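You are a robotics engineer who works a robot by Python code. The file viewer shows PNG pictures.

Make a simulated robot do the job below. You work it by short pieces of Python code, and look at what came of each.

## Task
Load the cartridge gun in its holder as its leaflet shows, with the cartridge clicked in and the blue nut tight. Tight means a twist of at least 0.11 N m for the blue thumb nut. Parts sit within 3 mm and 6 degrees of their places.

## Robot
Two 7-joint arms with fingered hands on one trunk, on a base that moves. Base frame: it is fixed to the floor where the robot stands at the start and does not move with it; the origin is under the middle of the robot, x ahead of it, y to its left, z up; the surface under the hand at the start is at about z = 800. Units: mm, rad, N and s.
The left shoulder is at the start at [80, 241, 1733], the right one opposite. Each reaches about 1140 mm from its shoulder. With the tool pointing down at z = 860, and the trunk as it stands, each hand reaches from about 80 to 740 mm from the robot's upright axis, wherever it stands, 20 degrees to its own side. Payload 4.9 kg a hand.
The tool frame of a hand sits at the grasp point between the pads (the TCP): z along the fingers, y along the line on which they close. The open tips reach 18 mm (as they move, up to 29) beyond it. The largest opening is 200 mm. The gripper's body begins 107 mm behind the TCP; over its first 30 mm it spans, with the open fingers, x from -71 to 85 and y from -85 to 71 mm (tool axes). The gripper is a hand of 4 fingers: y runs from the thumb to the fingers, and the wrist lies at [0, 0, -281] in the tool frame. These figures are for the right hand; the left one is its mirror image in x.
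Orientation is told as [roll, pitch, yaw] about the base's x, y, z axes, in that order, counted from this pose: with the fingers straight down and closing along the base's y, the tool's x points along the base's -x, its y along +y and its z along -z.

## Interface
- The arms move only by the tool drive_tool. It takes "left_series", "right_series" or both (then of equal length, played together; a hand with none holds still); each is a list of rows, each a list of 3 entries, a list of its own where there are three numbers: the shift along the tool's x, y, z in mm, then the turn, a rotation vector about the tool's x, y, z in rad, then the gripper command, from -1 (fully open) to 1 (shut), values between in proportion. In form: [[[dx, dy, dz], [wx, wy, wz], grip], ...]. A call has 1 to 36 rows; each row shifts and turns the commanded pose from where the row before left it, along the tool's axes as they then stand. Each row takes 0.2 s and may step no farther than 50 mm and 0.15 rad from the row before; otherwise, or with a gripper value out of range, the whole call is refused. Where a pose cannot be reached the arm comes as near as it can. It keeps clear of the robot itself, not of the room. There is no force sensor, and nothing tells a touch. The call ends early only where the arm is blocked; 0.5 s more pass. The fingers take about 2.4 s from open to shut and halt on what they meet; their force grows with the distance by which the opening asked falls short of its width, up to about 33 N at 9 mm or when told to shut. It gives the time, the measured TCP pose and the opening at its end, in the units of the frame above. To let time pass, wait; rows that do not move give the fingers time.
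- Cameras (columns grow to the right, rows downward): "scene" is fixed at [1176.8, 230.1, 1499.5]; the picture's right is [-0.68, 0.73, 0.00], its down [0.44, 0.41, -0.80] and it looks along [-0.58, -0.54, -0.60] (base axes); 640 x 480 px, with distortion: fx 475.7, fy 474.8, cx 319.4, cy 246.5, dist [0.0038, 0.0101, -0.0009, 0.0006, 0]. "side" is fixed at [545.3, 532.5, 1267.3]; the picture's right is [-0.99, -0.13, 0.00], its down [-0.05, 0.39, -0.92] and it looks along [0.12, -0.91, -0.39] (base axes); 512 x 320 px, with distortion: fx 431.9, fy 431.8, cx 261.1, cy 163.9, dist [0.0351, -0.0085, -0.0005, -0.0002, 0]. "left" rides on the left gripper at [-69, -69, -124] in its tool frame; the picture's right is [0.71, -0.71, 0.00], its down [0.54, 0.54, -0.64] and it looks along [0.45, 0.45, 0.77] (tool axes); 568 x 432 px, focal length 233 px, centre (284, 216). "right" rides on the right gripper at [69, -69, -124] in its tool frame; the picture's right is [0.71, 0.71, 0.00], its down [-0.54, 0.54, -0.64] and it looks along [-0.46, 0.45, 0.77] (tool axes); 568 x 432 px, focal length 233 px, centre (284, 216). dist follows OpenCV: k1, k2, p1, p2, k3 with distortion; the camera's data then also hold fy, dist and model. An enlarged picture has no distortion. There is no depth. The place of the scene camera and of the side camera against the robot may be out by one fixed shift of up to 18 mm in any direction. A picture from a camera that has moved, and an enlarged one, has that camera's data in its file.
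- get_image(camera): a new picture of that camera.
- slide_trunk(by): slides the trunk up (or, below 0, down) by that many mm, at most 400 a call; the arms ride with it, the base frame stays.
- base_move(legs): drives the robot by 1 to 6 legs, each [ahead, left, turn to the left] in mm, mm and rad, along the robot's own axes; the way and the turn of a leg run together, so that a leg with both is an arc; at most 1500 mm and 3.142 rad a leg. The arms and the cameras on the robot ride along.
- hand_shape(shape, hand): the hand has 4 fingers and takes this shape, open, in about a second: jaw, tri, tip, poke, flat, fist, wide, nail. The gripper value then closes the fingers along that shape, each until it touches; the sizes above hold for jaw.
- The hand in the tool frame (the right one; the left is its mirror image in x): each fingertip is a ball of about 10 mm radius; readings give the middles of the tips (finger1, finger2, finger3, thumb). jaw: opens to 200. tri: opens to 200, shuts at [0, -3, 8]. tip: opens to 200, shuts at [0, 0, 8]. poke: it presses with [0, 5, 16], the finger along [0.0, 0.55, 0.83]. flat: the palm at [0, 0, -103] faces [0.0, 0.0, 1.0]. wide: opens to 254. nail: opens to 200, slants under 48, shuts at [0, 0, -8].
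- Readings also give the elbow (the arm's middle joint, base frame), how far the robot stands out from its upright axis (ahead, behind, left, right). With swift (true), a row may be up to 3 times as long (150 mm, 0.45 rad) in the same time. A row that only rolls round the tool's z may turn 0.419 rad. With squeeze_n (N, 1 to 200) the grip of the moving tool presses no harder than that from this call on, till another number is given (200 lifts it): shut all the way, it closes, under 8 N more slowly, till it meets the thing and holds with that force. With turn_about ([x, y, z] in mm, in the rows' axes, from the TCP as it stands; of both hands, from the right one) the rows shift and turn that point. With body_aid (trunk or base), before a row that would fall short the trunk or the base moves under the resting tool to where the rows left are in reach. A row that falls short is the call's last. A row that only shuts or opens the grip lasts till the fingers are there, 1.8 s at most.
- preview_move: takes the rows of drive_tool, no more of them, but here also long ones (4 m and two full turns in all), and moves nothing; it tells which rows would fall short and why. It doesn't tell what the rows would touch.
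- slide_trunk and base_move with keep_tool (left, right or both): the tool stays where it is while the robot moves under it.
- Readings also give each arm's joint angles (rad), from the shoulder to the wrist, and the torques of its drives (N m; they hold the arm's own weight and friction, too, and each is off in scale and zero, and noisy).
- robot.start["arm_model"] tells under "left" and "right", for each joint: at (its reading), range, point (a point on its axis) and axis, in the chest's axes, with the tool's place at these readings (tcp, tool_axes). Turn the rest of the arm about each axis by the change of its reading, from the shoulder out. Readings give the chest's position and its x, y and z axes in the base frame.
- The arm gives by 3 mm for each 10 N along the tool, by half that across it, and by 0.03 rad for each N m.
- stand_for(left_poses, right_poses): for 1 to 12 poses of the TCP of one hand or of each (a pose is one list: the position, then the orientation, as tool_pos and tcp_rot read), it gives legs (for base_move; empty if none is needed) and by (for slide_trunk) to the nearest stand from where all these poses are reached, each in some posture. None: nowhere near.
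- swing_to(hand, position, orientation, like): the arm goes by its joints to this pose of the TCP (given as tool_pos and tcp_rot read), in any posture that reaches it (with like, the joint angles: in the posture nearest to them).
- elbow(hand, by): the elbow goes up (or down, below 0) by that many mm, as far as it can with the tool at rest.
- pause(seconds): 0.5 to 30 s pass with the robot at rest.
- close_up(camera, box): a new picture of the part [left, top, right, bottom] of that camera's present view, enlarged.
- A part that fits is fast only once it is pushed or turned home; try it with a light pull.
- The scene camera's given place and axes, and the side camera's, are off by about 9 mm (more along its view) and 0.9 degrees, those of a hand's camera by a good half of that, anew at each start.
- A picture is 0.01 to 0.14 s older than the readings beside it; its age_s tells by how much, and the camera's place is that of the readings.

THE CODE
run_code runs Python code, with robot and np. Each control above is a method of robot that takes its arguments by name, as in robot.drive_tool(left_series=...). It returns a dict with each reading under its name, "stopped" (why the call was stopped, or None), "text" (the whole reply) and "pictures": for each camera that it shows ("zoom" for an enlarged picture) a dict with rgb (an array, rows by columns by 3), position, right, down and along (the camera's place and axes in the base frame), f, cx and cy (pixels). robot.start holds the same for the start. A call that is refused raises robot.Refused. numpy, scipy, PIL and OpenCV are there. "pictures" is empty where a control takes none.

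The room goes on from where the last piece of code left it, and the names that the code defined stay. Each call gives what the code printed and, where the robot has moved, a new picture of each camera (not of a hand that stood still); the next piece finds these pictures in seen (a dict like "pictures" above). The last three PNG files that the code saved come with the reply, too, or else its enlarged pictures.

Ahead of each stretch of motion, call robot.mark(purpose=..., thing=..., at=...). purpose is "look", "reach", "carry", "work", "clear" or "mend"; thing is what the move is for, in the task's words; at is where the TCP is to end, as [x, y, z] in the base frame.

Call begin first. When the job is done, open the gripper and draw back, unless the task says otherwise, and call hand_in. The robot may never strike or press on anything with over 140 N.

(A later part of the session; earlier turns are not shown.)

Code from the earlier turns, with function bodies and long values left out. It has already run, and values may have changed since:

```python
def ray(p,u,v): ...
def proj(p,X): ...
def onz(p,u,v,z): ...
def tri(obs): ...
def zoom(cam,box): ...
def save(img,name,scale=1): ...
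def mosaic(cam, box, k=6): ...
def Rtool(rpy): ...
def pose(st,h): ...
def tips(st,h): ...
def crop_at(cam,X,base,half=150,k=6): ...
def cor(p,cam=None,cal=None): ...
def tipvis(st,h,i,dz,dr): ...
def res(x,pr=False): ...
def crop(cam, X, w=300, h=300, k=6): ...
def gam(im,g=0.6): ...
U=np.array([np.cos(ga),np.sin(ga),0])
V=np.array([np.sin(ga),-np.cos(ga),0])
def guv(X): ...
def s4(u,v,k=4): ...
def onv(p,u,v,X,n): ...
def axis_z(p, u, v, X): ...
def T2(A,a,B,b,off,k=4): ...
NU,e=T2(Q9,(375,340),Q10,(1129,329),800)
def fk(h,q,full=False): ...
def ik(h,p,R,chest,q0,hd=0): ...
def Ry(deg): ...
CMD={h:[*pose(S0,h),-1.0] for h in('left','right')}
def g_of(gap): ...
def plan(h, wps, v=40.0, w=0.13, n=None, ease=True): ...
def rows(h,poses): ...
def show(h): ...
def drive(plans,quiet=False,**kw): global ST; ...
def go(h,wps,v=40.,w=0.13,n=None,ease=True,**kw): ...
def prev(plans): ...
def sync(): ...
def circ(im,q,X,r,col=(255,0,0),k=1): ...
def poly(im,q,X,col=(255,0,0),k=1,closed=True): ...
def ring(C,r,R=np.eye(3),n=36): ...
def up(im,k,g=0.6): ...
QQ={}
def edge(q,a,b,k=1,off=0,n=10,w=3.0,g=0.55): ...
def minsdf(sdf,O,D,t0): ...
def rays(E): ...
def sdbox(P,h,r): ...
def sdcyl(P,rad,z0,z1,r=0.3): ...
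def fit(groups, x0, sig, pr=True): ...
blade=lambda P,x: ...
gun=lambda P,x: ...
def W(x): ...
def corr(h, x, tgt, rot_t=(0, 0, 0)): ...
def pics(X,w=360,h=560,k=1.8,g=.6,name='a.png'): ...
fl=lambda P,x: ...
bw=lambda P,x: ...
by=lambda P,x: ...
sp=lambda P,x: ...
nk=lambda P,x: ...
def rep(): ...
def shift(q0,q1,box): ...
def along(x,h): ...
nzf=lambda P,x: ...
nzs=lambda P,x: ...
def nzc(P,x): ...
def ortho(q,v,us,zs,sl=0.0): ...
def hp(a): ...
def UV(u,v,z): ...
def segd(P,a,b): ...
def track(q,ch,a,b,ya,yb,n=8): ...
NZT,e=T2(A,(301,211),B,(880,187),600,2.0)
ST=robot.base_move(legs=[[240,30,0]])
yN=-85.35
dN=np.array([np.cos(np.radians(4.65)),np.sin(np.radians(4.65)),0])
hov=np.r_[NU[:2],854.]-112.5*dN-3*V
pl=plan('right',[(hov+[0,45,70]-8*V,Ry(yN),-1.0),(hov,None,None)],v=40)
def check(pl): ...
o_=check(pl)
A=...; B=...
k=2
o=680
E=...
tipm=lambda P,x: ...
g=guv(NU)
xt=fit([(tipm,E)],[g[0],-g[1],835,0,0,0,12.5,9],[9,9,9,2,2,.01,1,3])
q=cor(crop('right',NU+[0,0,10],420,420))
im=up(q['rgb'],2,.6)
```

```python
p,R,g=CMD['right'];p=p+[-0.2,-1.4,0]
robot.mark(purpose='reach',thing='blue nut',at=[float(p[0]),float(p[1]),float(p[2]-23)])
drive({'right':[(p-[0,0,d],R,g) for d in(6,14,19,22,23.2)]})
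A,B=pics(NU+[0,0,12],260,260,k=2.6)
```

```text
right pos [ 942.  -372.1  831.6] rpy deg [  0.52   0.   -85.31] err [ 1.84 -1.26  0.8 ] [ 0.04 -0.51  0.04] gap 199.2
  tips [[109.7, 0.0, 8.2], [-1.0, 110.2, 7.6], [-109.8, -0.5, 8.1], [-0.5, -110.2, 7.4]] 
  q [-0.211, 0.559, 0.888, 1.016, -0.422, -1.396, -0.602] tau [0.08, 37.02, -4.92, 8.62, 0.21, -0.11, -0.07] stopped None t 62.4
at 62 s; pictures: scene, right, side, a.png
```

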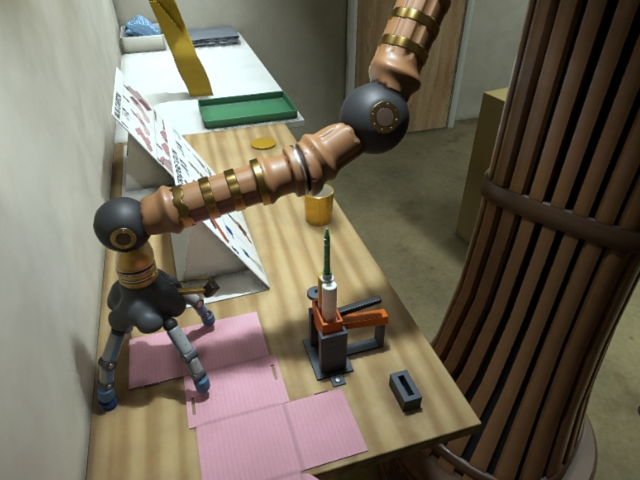

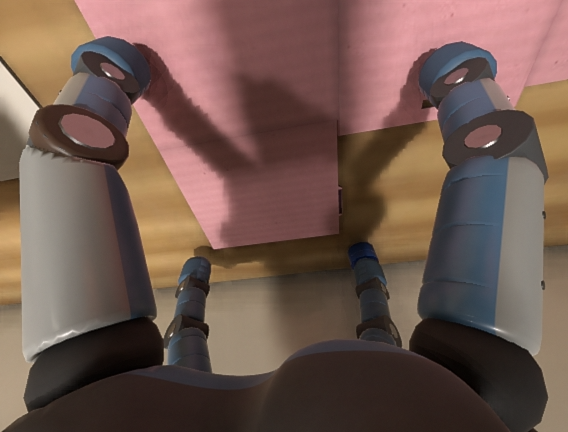

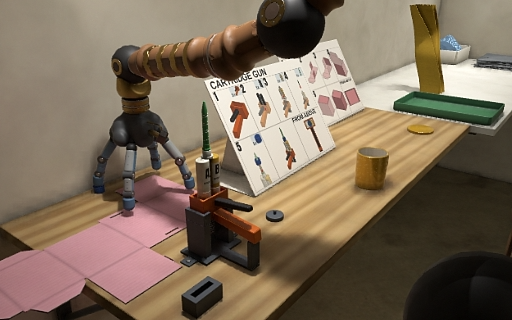

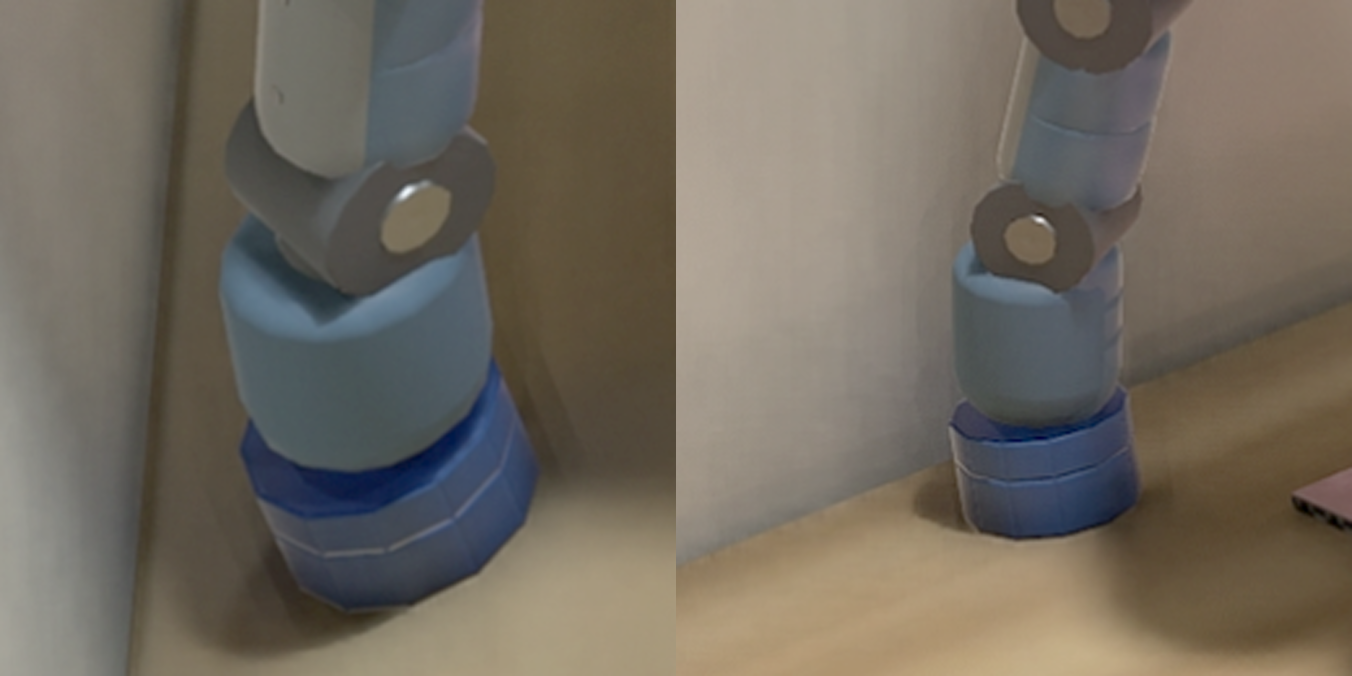

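```python
p,R,g=CMD['right'];p0d=p.copy()
dd=24*U-84*V;L=np.linalg.norm(dd);dd=dd/L
robot.mark(purpose='work',thing='blue nut',at=[float(x) for x in p+L*dd])
drive({'right':[(p+s*dd-[0,0,0.6],R,g) for s in(1,4,9,14,18)]})
A,B=pics(NU+18*dd+[0,0,12],260,260,k=2.6)
```

```text
right pos [ 929.1 -358.5  830. ] rpy deg [  0.74   0.   -85.43] err [ 1.38 -0.67 -0.2 ] [ 0.06 -0.74 -0.08] gap 200.0
  tips [[109.7, 0.0, 8.2], [0.0, 110.7, 8.7], [-109.8, -0.5, 8.1], [-0.5, -110.2, 7.4]] 
  q [-0.265, 0.515, 0.899, 1.082, -0.391, -1.419, -0.586] tau [0.09, 33.71, -4.41, 8.48, 0.06, -0.61, -0.06] stopped None t 63.9
at 64 s; pictures: scene, right, side, a.png
```

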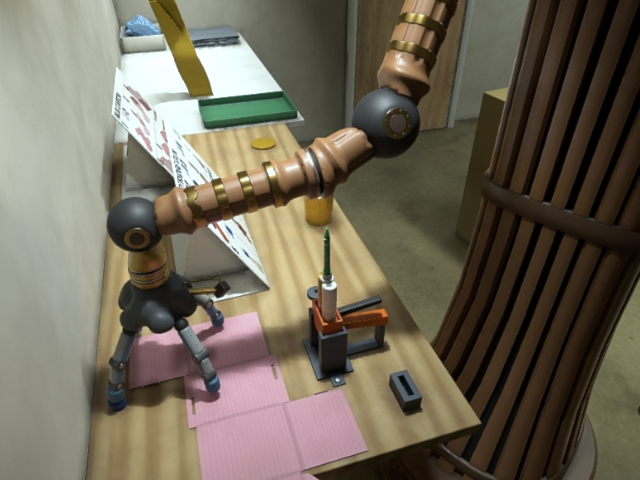

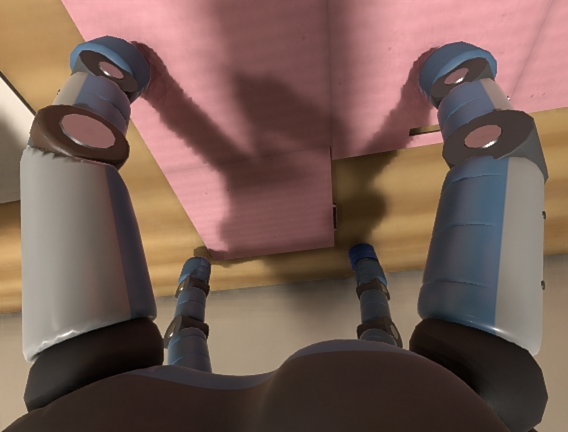

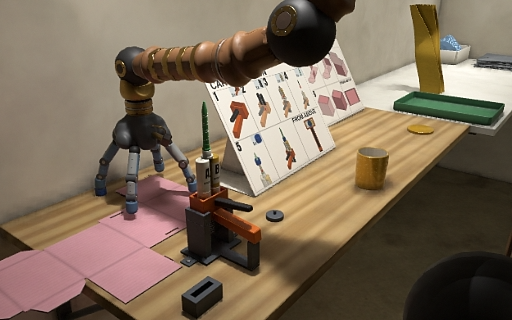

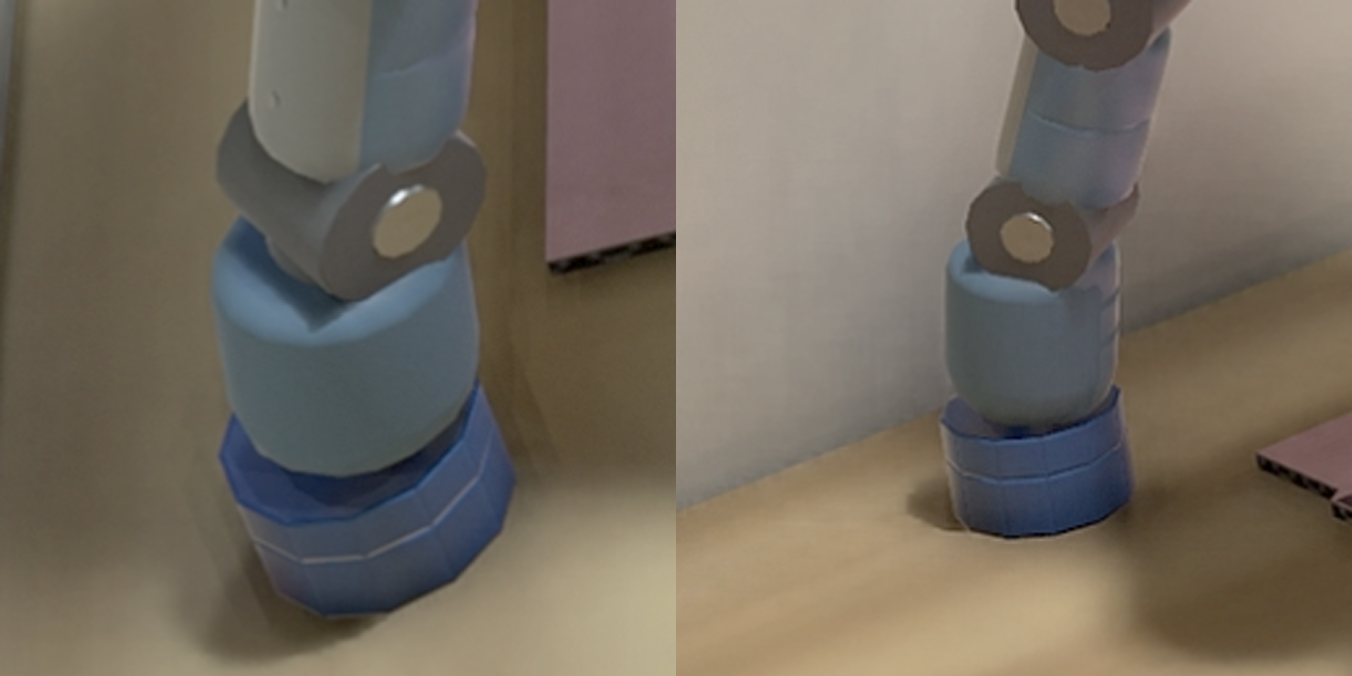

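```python
drive({'right':[(p0d+s*dd-[0,0,0.9],R,g) for s in(21,27,35,44,53,62,71,79,84.5,L)]})
A,B=pics(NU+L*dd+[0,0,12],260,260,k=2.6)
```

```text
right pos [ 881.8 -308.2  830.9] rpy deg [  1.03  -0.17 -85.43] err [ 2.   -0.51  1.  ] [-0.09 -1.04 -0.08] gap 200.0
  tips [[109.7, 0.0, 8.2], [0.3, 109.9, 8.1], [-109.8, -0.5, 8.1], [-0.5, -110.2, 7.4]] 
  q [-0.475, 0.353, 0.922, 1.3, -0.272, -1.504, -0.482] tau [0.83, 26.6, -4.16, 8.61, 0.25, -0.72, -0.14] stopped None t 66.2
at 66 s; pictures: scene, right, side, a.png
```

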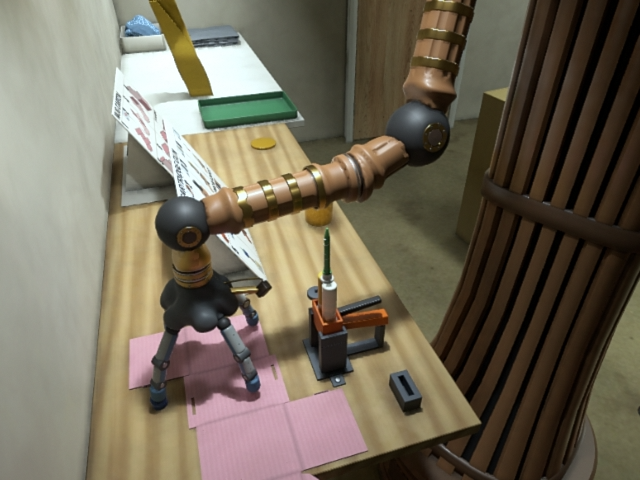

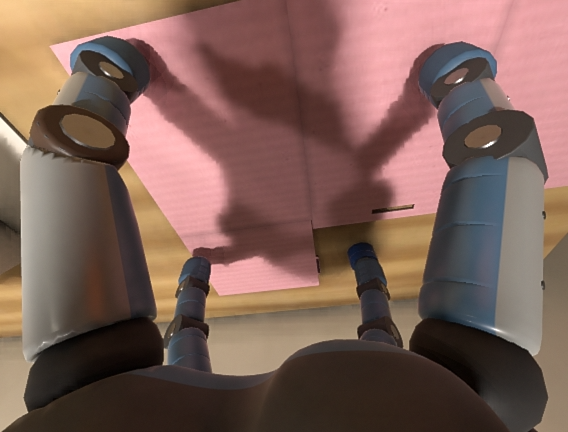

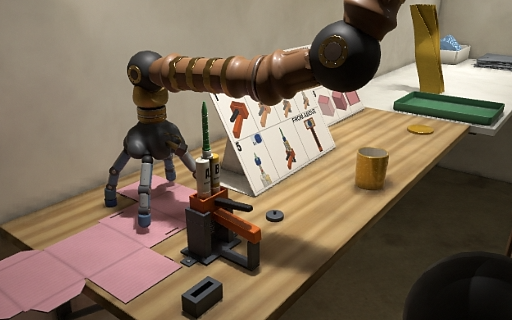

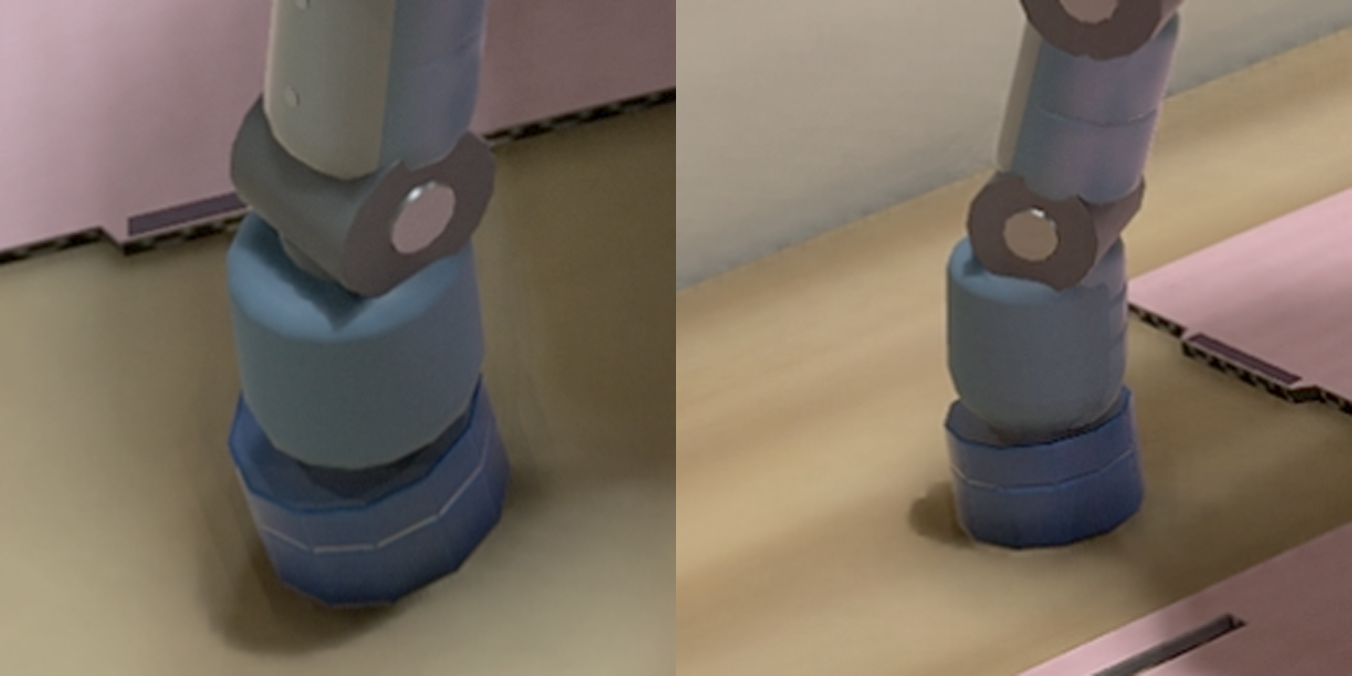

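```python
k=2.6;o=676
E=edge(A,(233,465),(262,560),k,n=6)+edge(A,(487,395),(508,465),k,n=5)+edge(A,(290,590),(325,603),k,n=3)+edge(A,(340,605),(390,600),k,n=3)+edge(A,(405,594),(450,574),k,n=3)+edge(A,(465,560),(497,523),k,n=3)
E+=edge(B,(946,440),(956,510),k,o,n=6)+edge(B,(1134,410),(1143,485),k,o,n=6)+edge(B,(985,543),(1040,548),k,o,n=4)+edge(B,(1065,545),(1105,533),k,o,n=3)
nutm=lambda P,x: sdcyl(P,13.2,0,16.8,0.2)
xu=fit([(nutm,E)],[15,-307,800,0,0,0],[9,9,1,.01,.01,.01]);N2=W(xu);print(N2,guv(N2))
c,R,g=CMD['right'];c=c.copy()
hov=np.r_[N2[:2],850.]+[-1.0,0.8,0]
robot.mark(purpose='reach',thing='blue nut',at=[float(x) for x in hov])
first=[(c+[0,0,5],R,g),(c+[0,0,14],R,g)]
sv=list(CMD['right']);CMD['right']=list(first[-1])
pl=first+plan('right',[(c+(hov-c)*[.2,.2,0]+[0,0,28],Ry(-78),g_of(150)),(c+(hov-c)*[.7,.7,0]+[0,0,28],Ry(-56),g_of(76)),(hov,Ry(-45),g_of(46))],v=30)
CMD['right']=sv
o_=check(pl);print([round(100*(1-p[2])) for p in pl])
if o_[:,4].min()>100 and o_[:,3].max()<1:
    drive({'right':pl})
    ims=[]
    for cam in['scene','side']:
        q=cor(crop(cam,N2+[0,0,28],420,380));QQ[cam]=q;im=up(q['rgb'],1.7,.6)
        for X in tips(ST,'right'): circ(im,q,X,10,k=1.7)
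        poly(im,q,ring(N2+[0,0,16.8],13.4),k=1.7)
        ims.append(im)
    save(np.hstack(ims),'a.png');A,B=QQ['scene'],QQ['side']
    q=cor(crop('right',N2+[0,0,28],800,760));QQ['right']=q;im=up(q['rgb'],1.2,.7)
    for X in tips(ST,'right'): circ(im,q,X,10,k=1.2)
    poly(im,q,ring(N2+[0,0,16.8],13.4),k=1.2);save(im,'b.png')
```

```text
fit [  14.79 -307.28  799.73   -0.     -0.      0.  ] rms mm 0.2505 sd [0.09 0.06 0.11 0.01 0.01 0.01]
[ 995.02 -299.6   799.73] [ 14.79 307.28 799.73]
[[-50.41 211.93 834.9    0.    96.63 181.76  -1.52  -0.49]
 [-50.41 211.93 843.9    0.    98.92 184.56  -1.54  -0.49]
 [-49.04 213.91 846.63   0.    99.28 186.59  -1.54  -0.5 ]
 [-46.05 218.21 851.59   0.   100.   190.72  -1.55  -0.53]
 [-41.92 224.15 856.13   0.   100.73 195.64  -1.55  -0.57]
 [-37.23 230.9  857.9    0.   101.03 199.99  -1.55  -0.62]
 [-31.87 238.61 857.9    0.   101.39 204.19  -1.54  -0.67]
 [-25.72 247.46 857.9    0.   102.6  208.97  -1.52  -0.74]
 [-18.85 257.34 857.9    0.   104.94 214.24  -1.5   -0.82]
 [-11.34 268.15 857.9    0.   108.75 219.93  -1.48  -0.9 ]
 [ -3.22 279.83 857.81   0.   114.39 225.98  -1.46  -0.98]
 [  5.38 292.2  854.82   0.   121.89 231.36  -1.43  -1.05]
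 [ 11.72 301.33 851.61   0.   129.08 234.98  -1.39  -1.1 ]
 [ 14.98 306.01 850.     0.   133.5  236.85  -1.38  -1.12]]
[200, 200, 193, 180, 165, 150, 134, 119, 104, 89, 73, 60, 51, 46]
at 66 s; pictures: none, as the robot has not moved
```

```python
drive({'right':pl})
ims=[]
for cam in['scene','side']:
    q=cor(crop(cam,N2+[0,0,28],420,380));QQ[cam]=q;im=up(q['rgb'],1.7,.6)
    for X in tips(ST,'right'): circ(im,q,X,10,k=1.7)
    poly(im,q,ring(N2+[0,0,16.8],13.4),k=1.7)
    ims.append(im)
save(np.hstack(ims),'a.png');A,B=QQ['scene'],QQ['side']
q=cor(crop('right',N2+[0,0,28],800,760));QQ['right']=q;im=up(q['rgb'],1.2,.7)
for X in tips(ST,'right'): circ(im,q,X,10,k=1.2)
poly(im,q,ring(N2+[0,0,16.8],13.4),k=1.2);save(im,'b.png')
```

```text
right pos [ 994.3 -299.1  850.2] rpy deg [ -0.17  -0.29 -44.98] err [ 0.28 -0.3   0.2 ] [-0.32 -0.08  0.02] gap 53.2
  tips [[28.9, 0.4, 6.1], [0.7, 29.3, 6.9], [-27.3, 0.0, 5.7], [-0.3, -36.9, 7.2]] 
  q [-0.19, 0.627, 0.693, 0.88, -0.394, -1.396, -1.121] tau [0.23, 43.6, -4.79, 9.51, 0.1, 0.03, 0.01] stopped None t 69.5
at 70 s; pictures: scene, right, side, a.png, b.png
```

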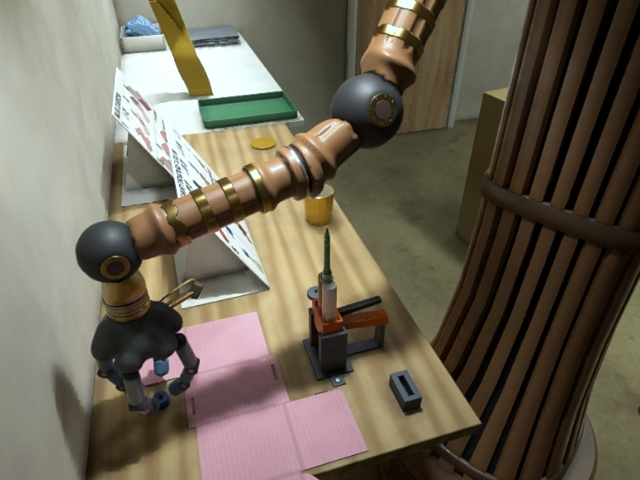

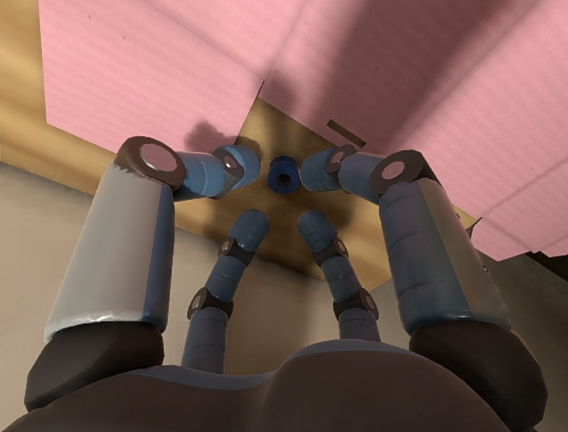

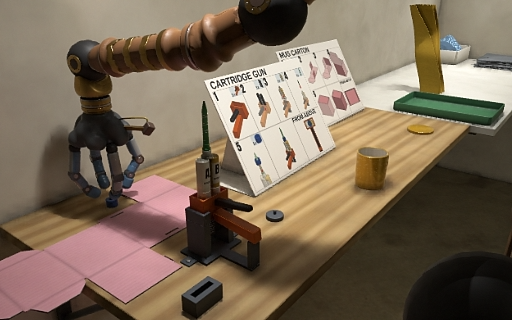

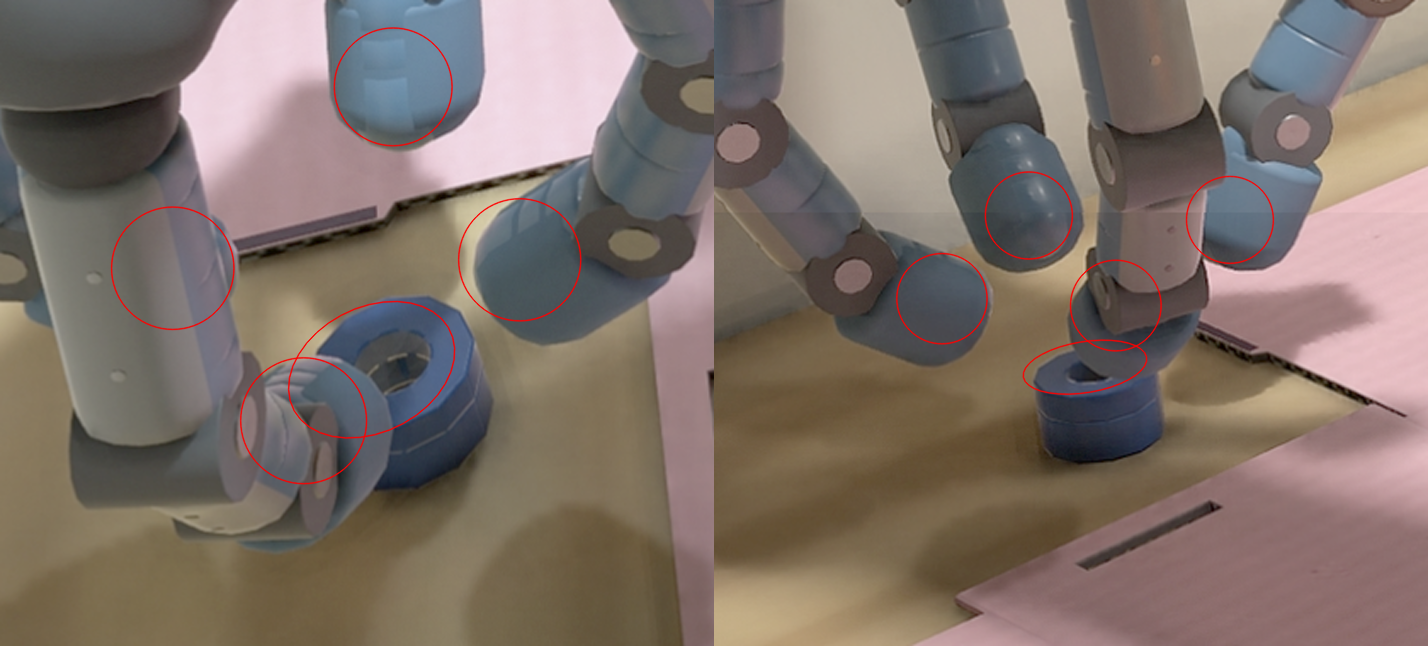

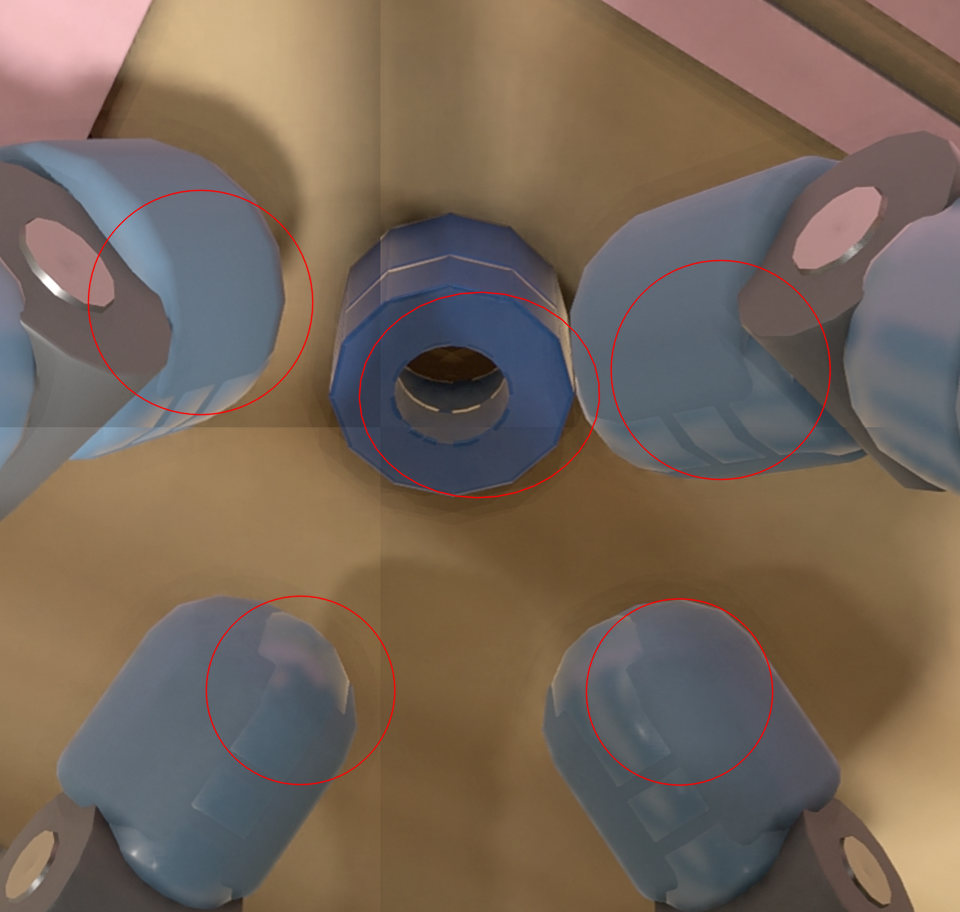

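```python
r=robot.get_image(camera='right');print(r['text'])
Q=QQ['right'];k=1.7;o=714
X,e=T2(A,(393,363),B,(1095,373),o,k);print('nut top',X,guv(X),e,X-N2)
print('hand cam',onz(Q,*s4(452,395,1.2),816.6)-X, 'raw cam',onz(dict(Q,**{a:r['pictures']['right'][a] for a in('position','right','down','along')}),*s4(452,395,1.2),816.6)-X)
N3=X.copy()
ft=tips(ST,'right')
print('tip bottoms',axis_z(B,*s4(935-o,366,k),ft[2]),axis_z(B,*s4(1238-o,270,k),ft[3]),axis_z(B,*s4(1030-o,272,k),ft[2]))
```

```text
taken
nut top [ 991.92 -298.23  815.86] [ 14.4  303.91 815.86] [0.13 0.13] [-3.1   1.36 16.13]
hand cam [ 2.55 -4.37  0.74] raw cam [ 1.21 -2.67  0.74]
tip bottoms [-24.94 810.7 ] [  0.41 830.1 ] [ -1.5  830.35]
at 70 s; pictures: none, as the robot has not moved
```

```python
c,R,g=CMD['right']
robot.mark(purpose='reach',thing='blue nut',at=[float(c[0]),float(c[1]),822.5])
pl=plan('right',[([c[0]-0.2,c[1],822.5],None,None)],n=3)
pl.append((pl[-1][0],pl[-1][1],1.0))
drive({'right':pl},squeeze_n=8)
A,B=pics(N3+[0,0,0],340,300,k=2)
q=cor(crop('right',N3,600,560));QQ['right']=q;save(up(q['rgb'],1.5,.7),'b.png')
```

```text
right pos [ 995.4 -299.   821.9] rpy deg [  0.11  -0.17 -44.92] err [ 1.58 -0.2  -0.6 ] [-0.04 -0.2   0.08] gap 21.7
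  tips [[19.8, -0.6, 8.1], [-0.5, 20.6, 7.8], [-21.1, -0.2, 8.2], [-0.2, -20.4, 8.2]] 
  q [-0.148, 0.649, 0.682, 0.761, -0.403, -1.307, -1.107] tau [0.67, 44.93, -4.41, 9.28, 0.08, 0.01, -0.06] stopped None t 71.8
at 72 s; pictures: scene, right, side, a.png, b.png
```

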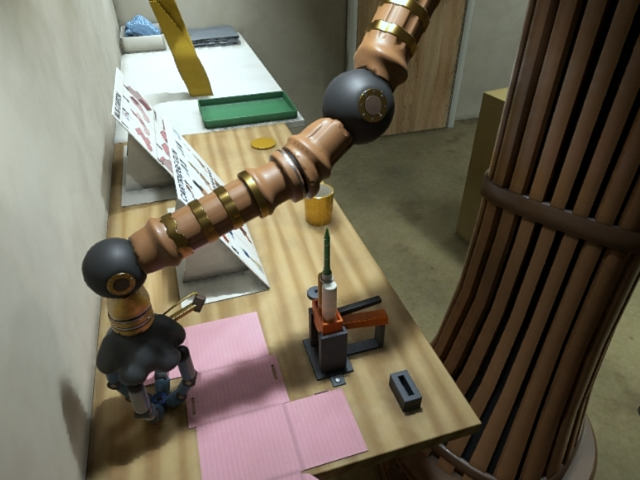

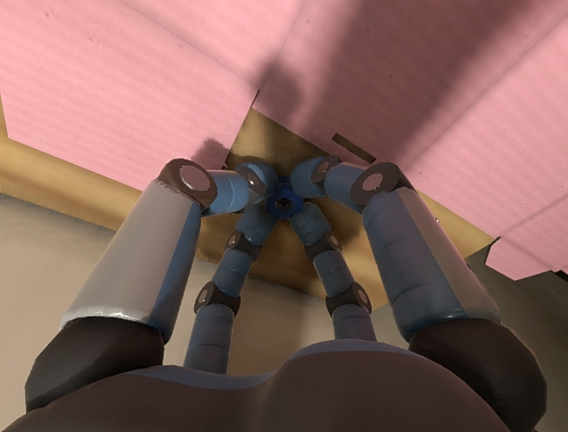

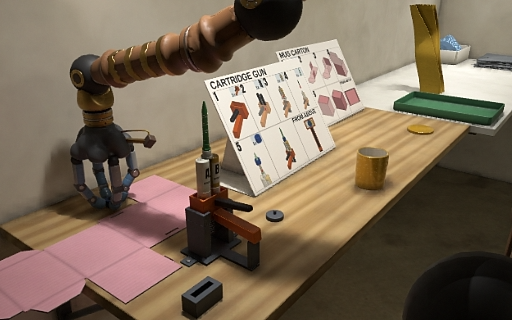

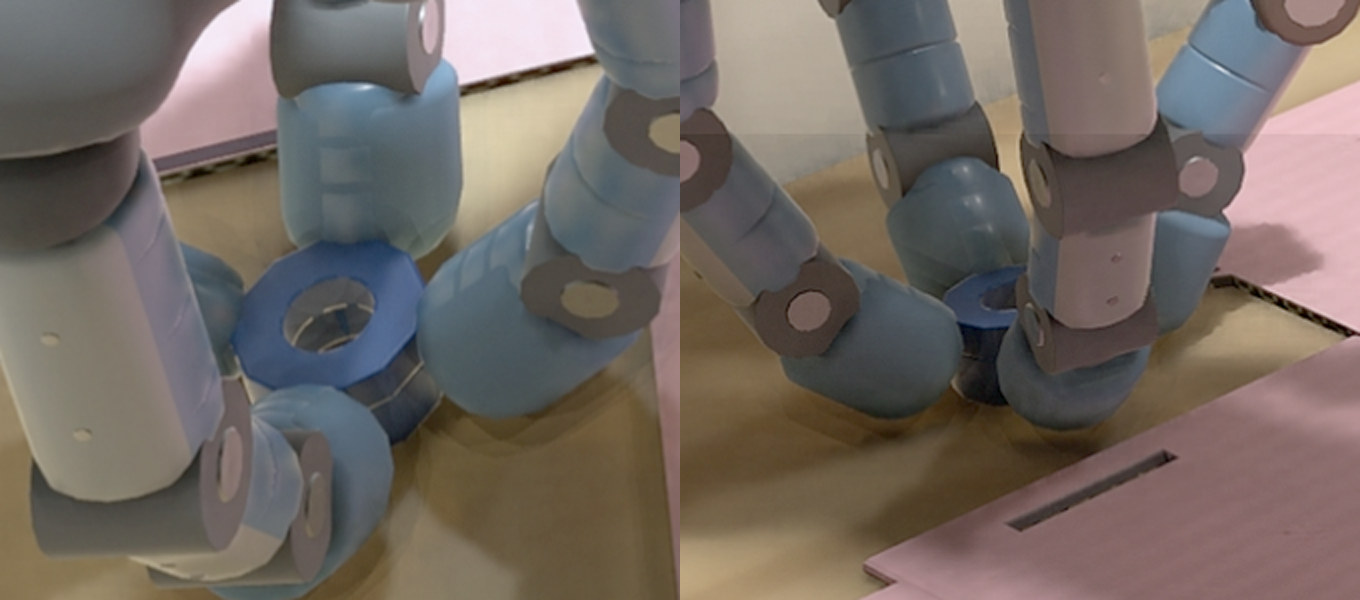

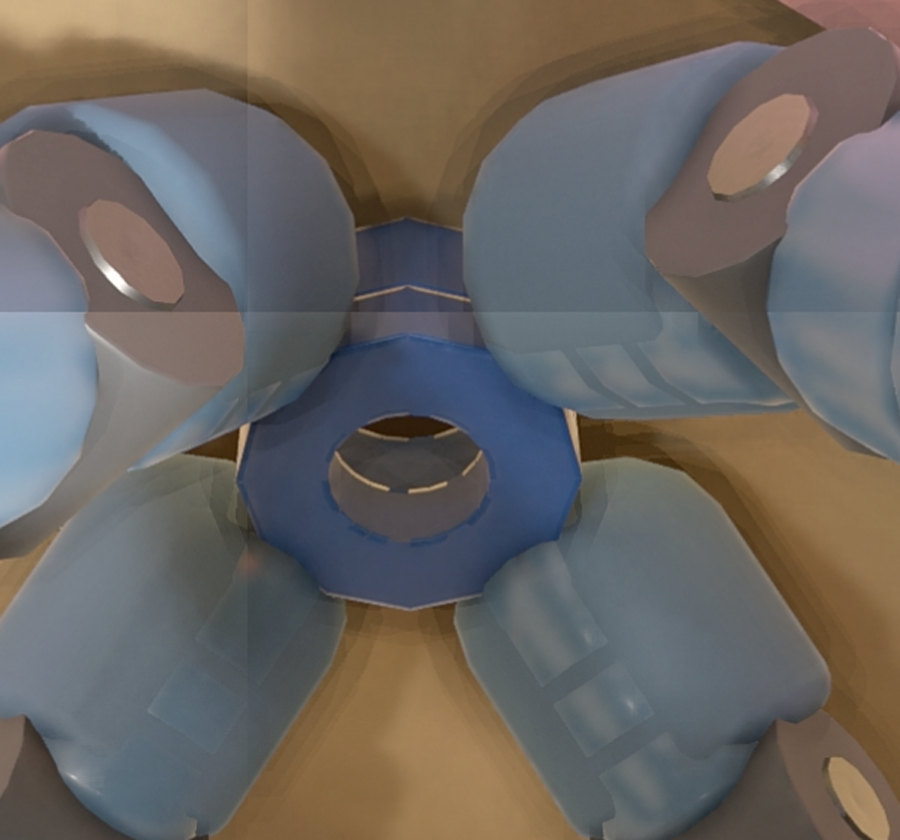

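```python
robot.mark(purpose='carry',thing='blue nut',at=[723.3,-157.5,1126.])
c,R,g=CMD['right']
errs=np.array(ST['right_tool_pos'])-c
ST=robot.slide_trunk(by=170);print(ST['right_tool_pos'],ST['right_finger_gap'],ST['stopped'],ST['chest position'],ST['left_tool_pos'])
sync()
c=CMD['right'][0].copy()
tgt=np.array([NZT[0]+0.8,NZT[1],1125.])
pl=plan('right',[(c+(tgt-c)*[.25,.25,0]+[0,0,90],Ry(-15),None),(c+(tgt-c)*[.65,.65,0]+[0,0,146],Ry(40),None),(tgt,Ry(80),None)],v=40,w=0.14)
o_=check(pl);prev({'right':pl})
```

```text
[995.2, -299.4, 991.1] 21.6 None [242.7, 30.1, 1752.6] [561.7, 381.9, 1027.4]
[[  14.61  298.04 1004.02    0.    276.91  330.39   -1.35   -1.18]
 [  13.79  280.69 1027.72    0.    271.2   341.86   -1.46   -1.29]
 [  12.84  260.72 1052.87    0.    269.85  355.51   -1.56   -1.41]
 [  11.92  241.37 1072.94    0.    270.7   367.33   -1.64   -1.52]
 [  11.04  222.79 1086.57    0.    271.56  375.97   -1.7    -1.63]
 [  10.2   205.19 1098.48    0.    273.71  384.31   -1.75   -1.74]
 [   9.4   188.3  1109.5     0.    276.97  392.75   -1.79   -1.85]
 [   8.61  171.76 1119.21    0.    280.76  400.93   -1.83   -1.96]
 [   7.83  155.19 1127.21    0.    284.65  408.62   -1.86   -2.06]
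 [   7.02  138.26 1133.09    0.    288.32  415.64   -1.89   -2.17]
 [   6.18  120.59 1136.46    0.    291.45  421.89   -1.91   -2.27]
 [   5.3   101.86 1137.09    0.    293.82  427.4    -1.92   -2.37]
 [   4.36   82.25 1136.78    0.    296.25  433.3    -1.93   -2.46]
 [   3.4    61.89 1135.72    0.    298.72  439.71   -1.93   -2.56]
 [   2.4    40.88 1133.47    0.    300.81  446.36   -1.93   -2.65]
 [   1.48   21.47 1130.06    0.    301.94  452.31   -1.93   -2.73]
 [   0.85    8.3  1126.89    0.    302.07  456.16   -1.92   -2.78]
 [   0.54    1.66 1125.      0.    301.9   458.03   -1.92   -2.8 ]]
every row is in reach
right fingertips at the last pose, as now bent (base frame): [[720.0, -177.0, 1119.0], [703.0, -154.0, 1119.0], [727.0, -137.0, 1119.0], [742.0, -161.0, 1119.0]]
at 74 s; pictures: scene, right, left, side
```

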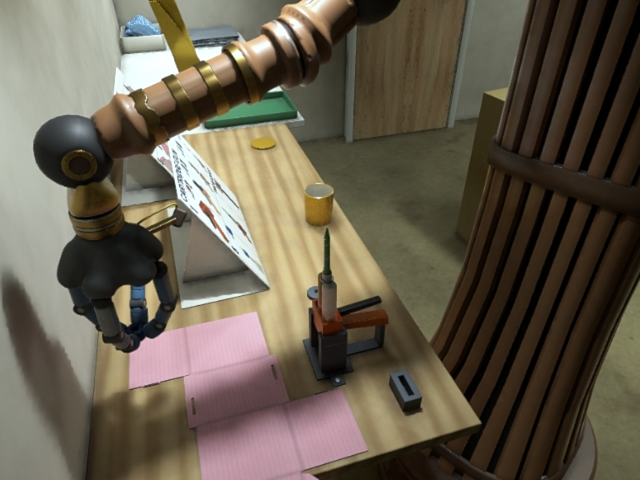

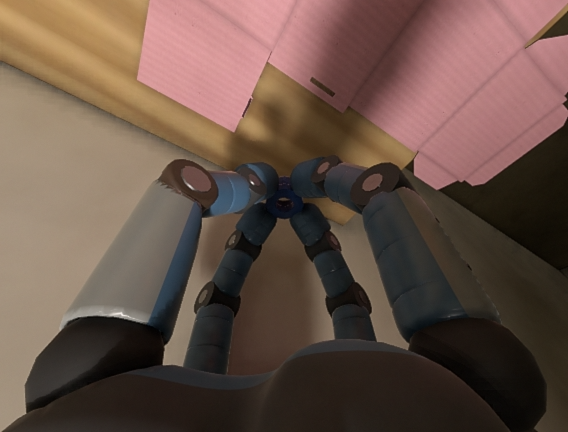

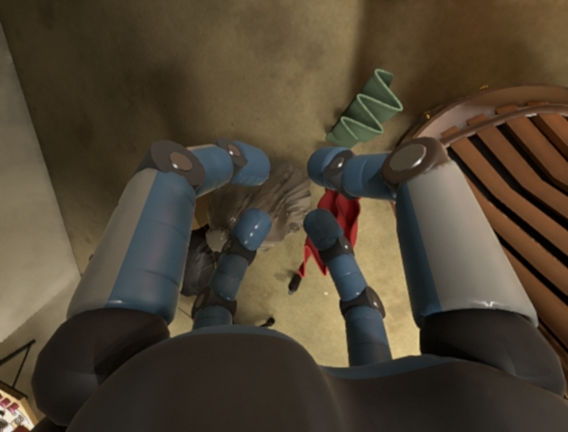

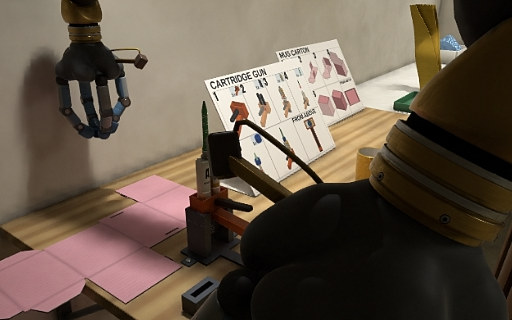

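```python
cl=CMD['left'][0]
plL=plan('left',[(cl+[-10,0,-110],None,None)],n=len(pl))
drive({'right':pl,'left':plL})
A,B=pics(NZT+[0,0,15],380,440,k=1.8)
q=cor(crop('right',NZT+[0,0,5],600,760));QQ['right']=q;save(up(q['rgb'],1.4,.6),'b.png')
```

```text
right pos [ 723.3 -157.4 1126. ] rpy deg [ 0.29 -0.06 79.93] err [-0.78  0.07  1.  ] [ 0.11  0.27 -0.07] gap 21.8
  tips [[20.2, 0.4, 8.2], [-0.5, 20.6, 7.8], [-21.1, -0.2, 8.2], [-0.8, -18.8, 8.0]] 
  q [-0.483, -0.084, 0.333, 2.002, 0.031, -1.925, -2.803] tau [0.93, 16.79, -1.03, 10.43, 0.04, 0.08, 0.02] stopped None t 79.2
left pos [550.1 381.8 919. ] rpy deg [ -0.29 -25.84  16.1 ] err [-1.6 -0.1  1.6] [0. 0. 0.] gap 45.3
  tips [[-30.6, 0.0, 8.0], [0.3, 31.3, 9.0], [31.1, -0.5, 7.9], [1.1, -33.1, 8.2]] 
  q [-0.59, -0.754, 0.283, 1.81, -0.134, -0.724, 2.353] tau [3.2, -8.66, 5.77, 8.66, -0.73, 0.73, 0.14] stopped None t 79.2
at 79 s; pictures: scene, right, left, side, a.png, b.png
```

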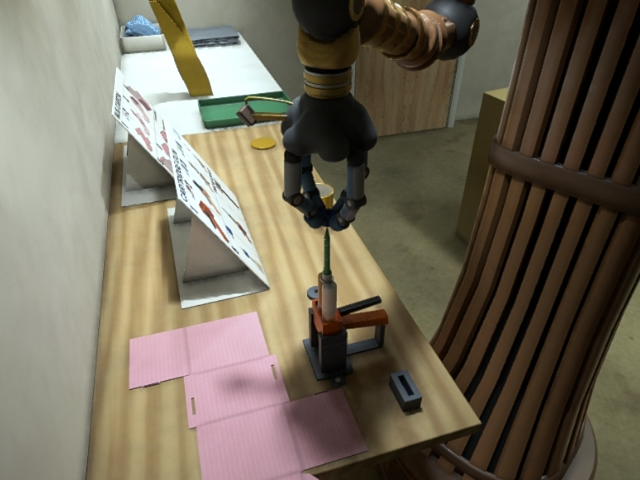

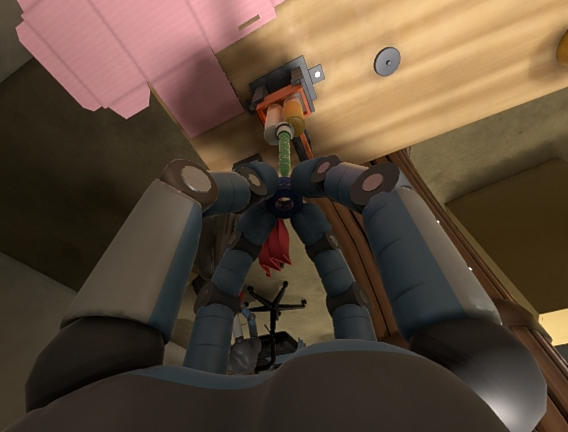

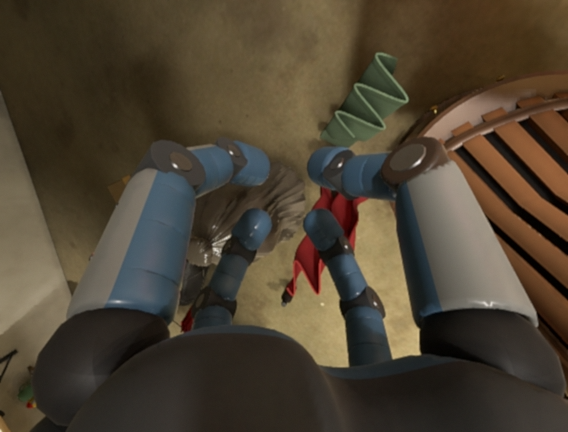

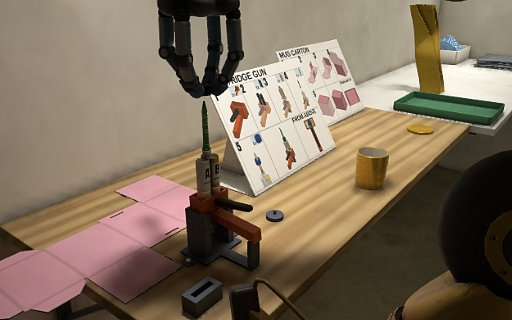

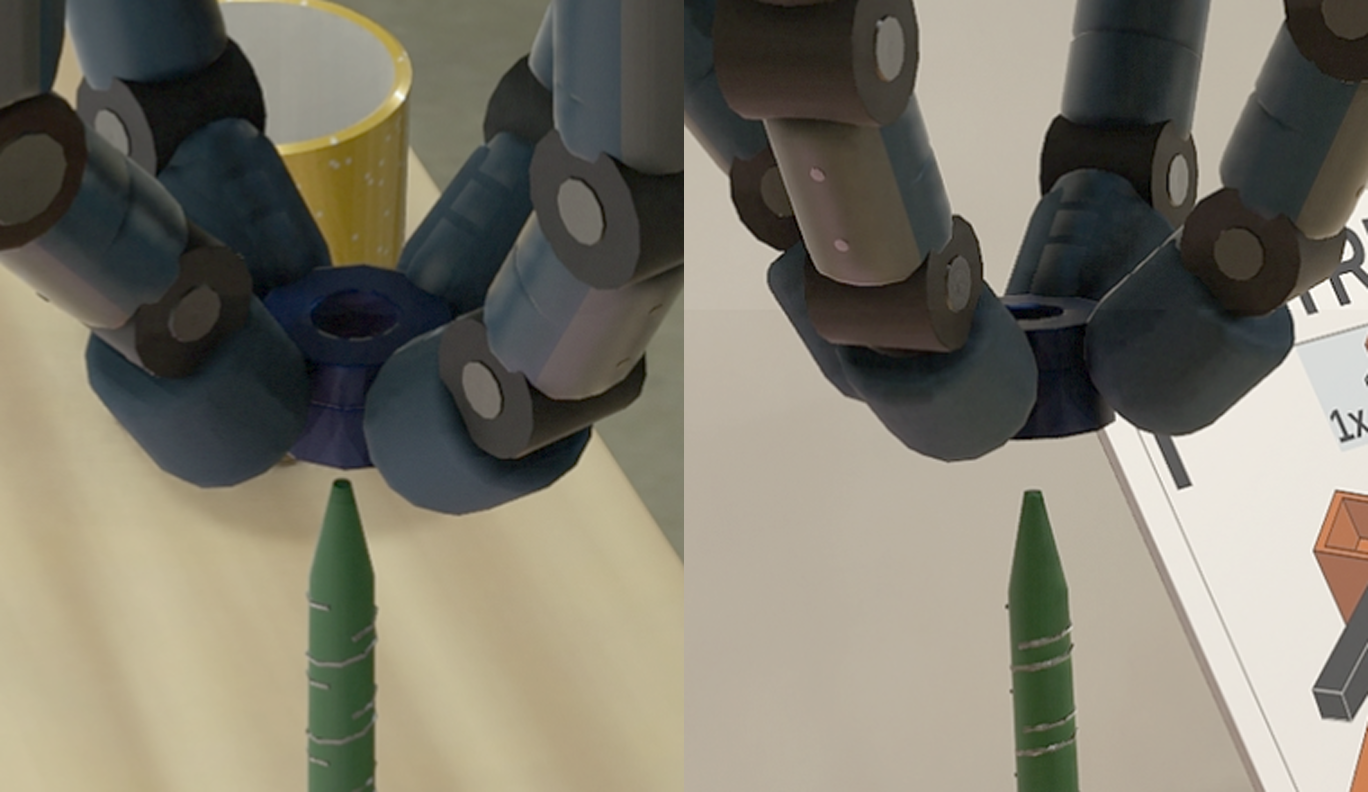

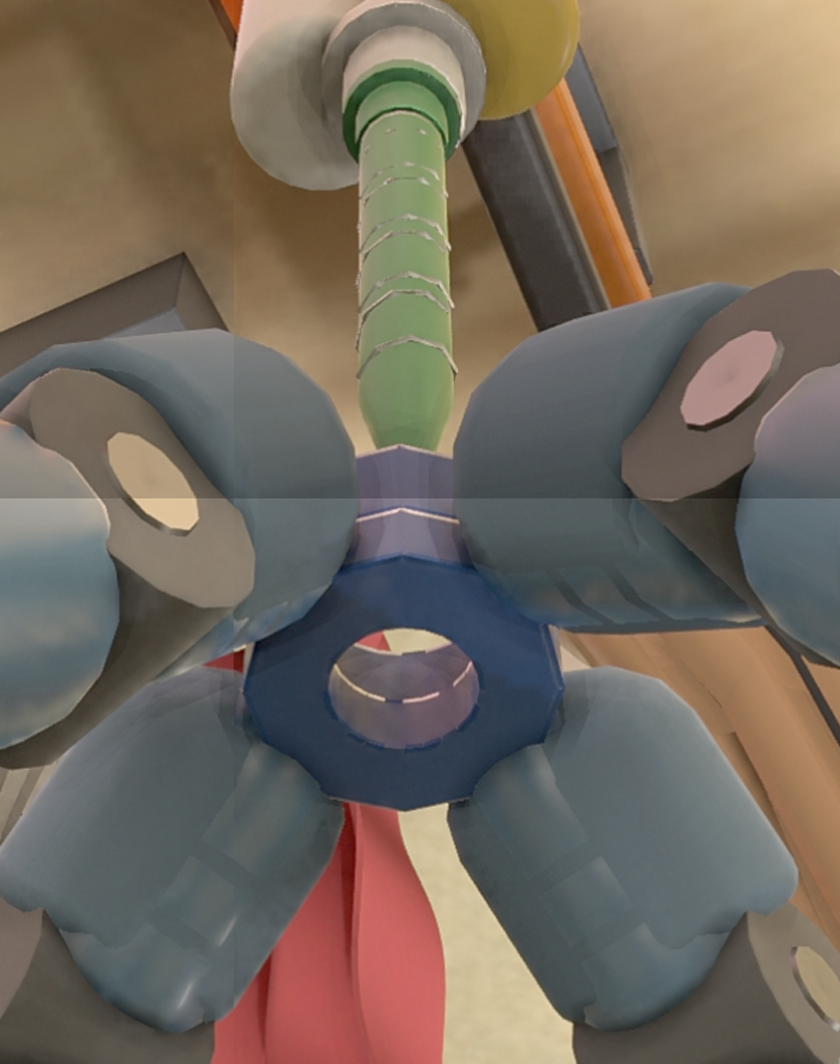

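```python
k=1.8;o=684
X,e=T2(A,(355,314),B,(1024,311),o,k);T,e2=T2(A,(342,484),B,(1033,492),o,k);print(X,e,T,e2,X-T)
c,R,g=CMD['right'];c=c.copy()
d=(T-X)[:2];dz=X[2]-16.8-1014
robot.mark(purpose='carry',thing='blue nut',at=[float(c[0]+d[0]),float(c[1]+d[1]),float(c[2]-dz)])
p=c+[*d,0]
drive({'right':[(p-[0,0,s],R,g) for s in(5,12,21,31)]})
A,B=pics(NZT+[0,0,-10],300,300,k=2.2)
q=cor(crop('right',NZT+[0,0,-15],420,500));QQ['right']=q;save(up(q['rgb'],2,.6),'b.png')
zlow=c[2]-dz;print(zlow)
```

```text
[ 722.69 -155.69 1122.39] [0.02 0.02] [ 723.17 -157.61 1093.3 ] [0.05 0.05] [-0.48  1.93 29.09]
right pos [ 724.7 -160.3 1096.4] rpy deg [ 0.29 -0.06 79.93] err [ 0.14 -0.9   2.4 ] [ 0.11  0.27 -0.07] gap 21.4
  tips [[20.2, 0.4, 8.2], [-1.4, 21.8, 8.4], [-21.1, -0.2, 8.2], [-0.8, -18.8, 8.0]] 
  q [-0.482, -0.098, 0.328, 1.941, 0.035, -1.85, -2.801] tau [1.16, 15.81, -0.53, 10.87, -0.03, -0.01, 0.02] stopped None t 81.3
1033.4142299030987
at 81 s; pictures: scene, right, side, a.png, b.png
```

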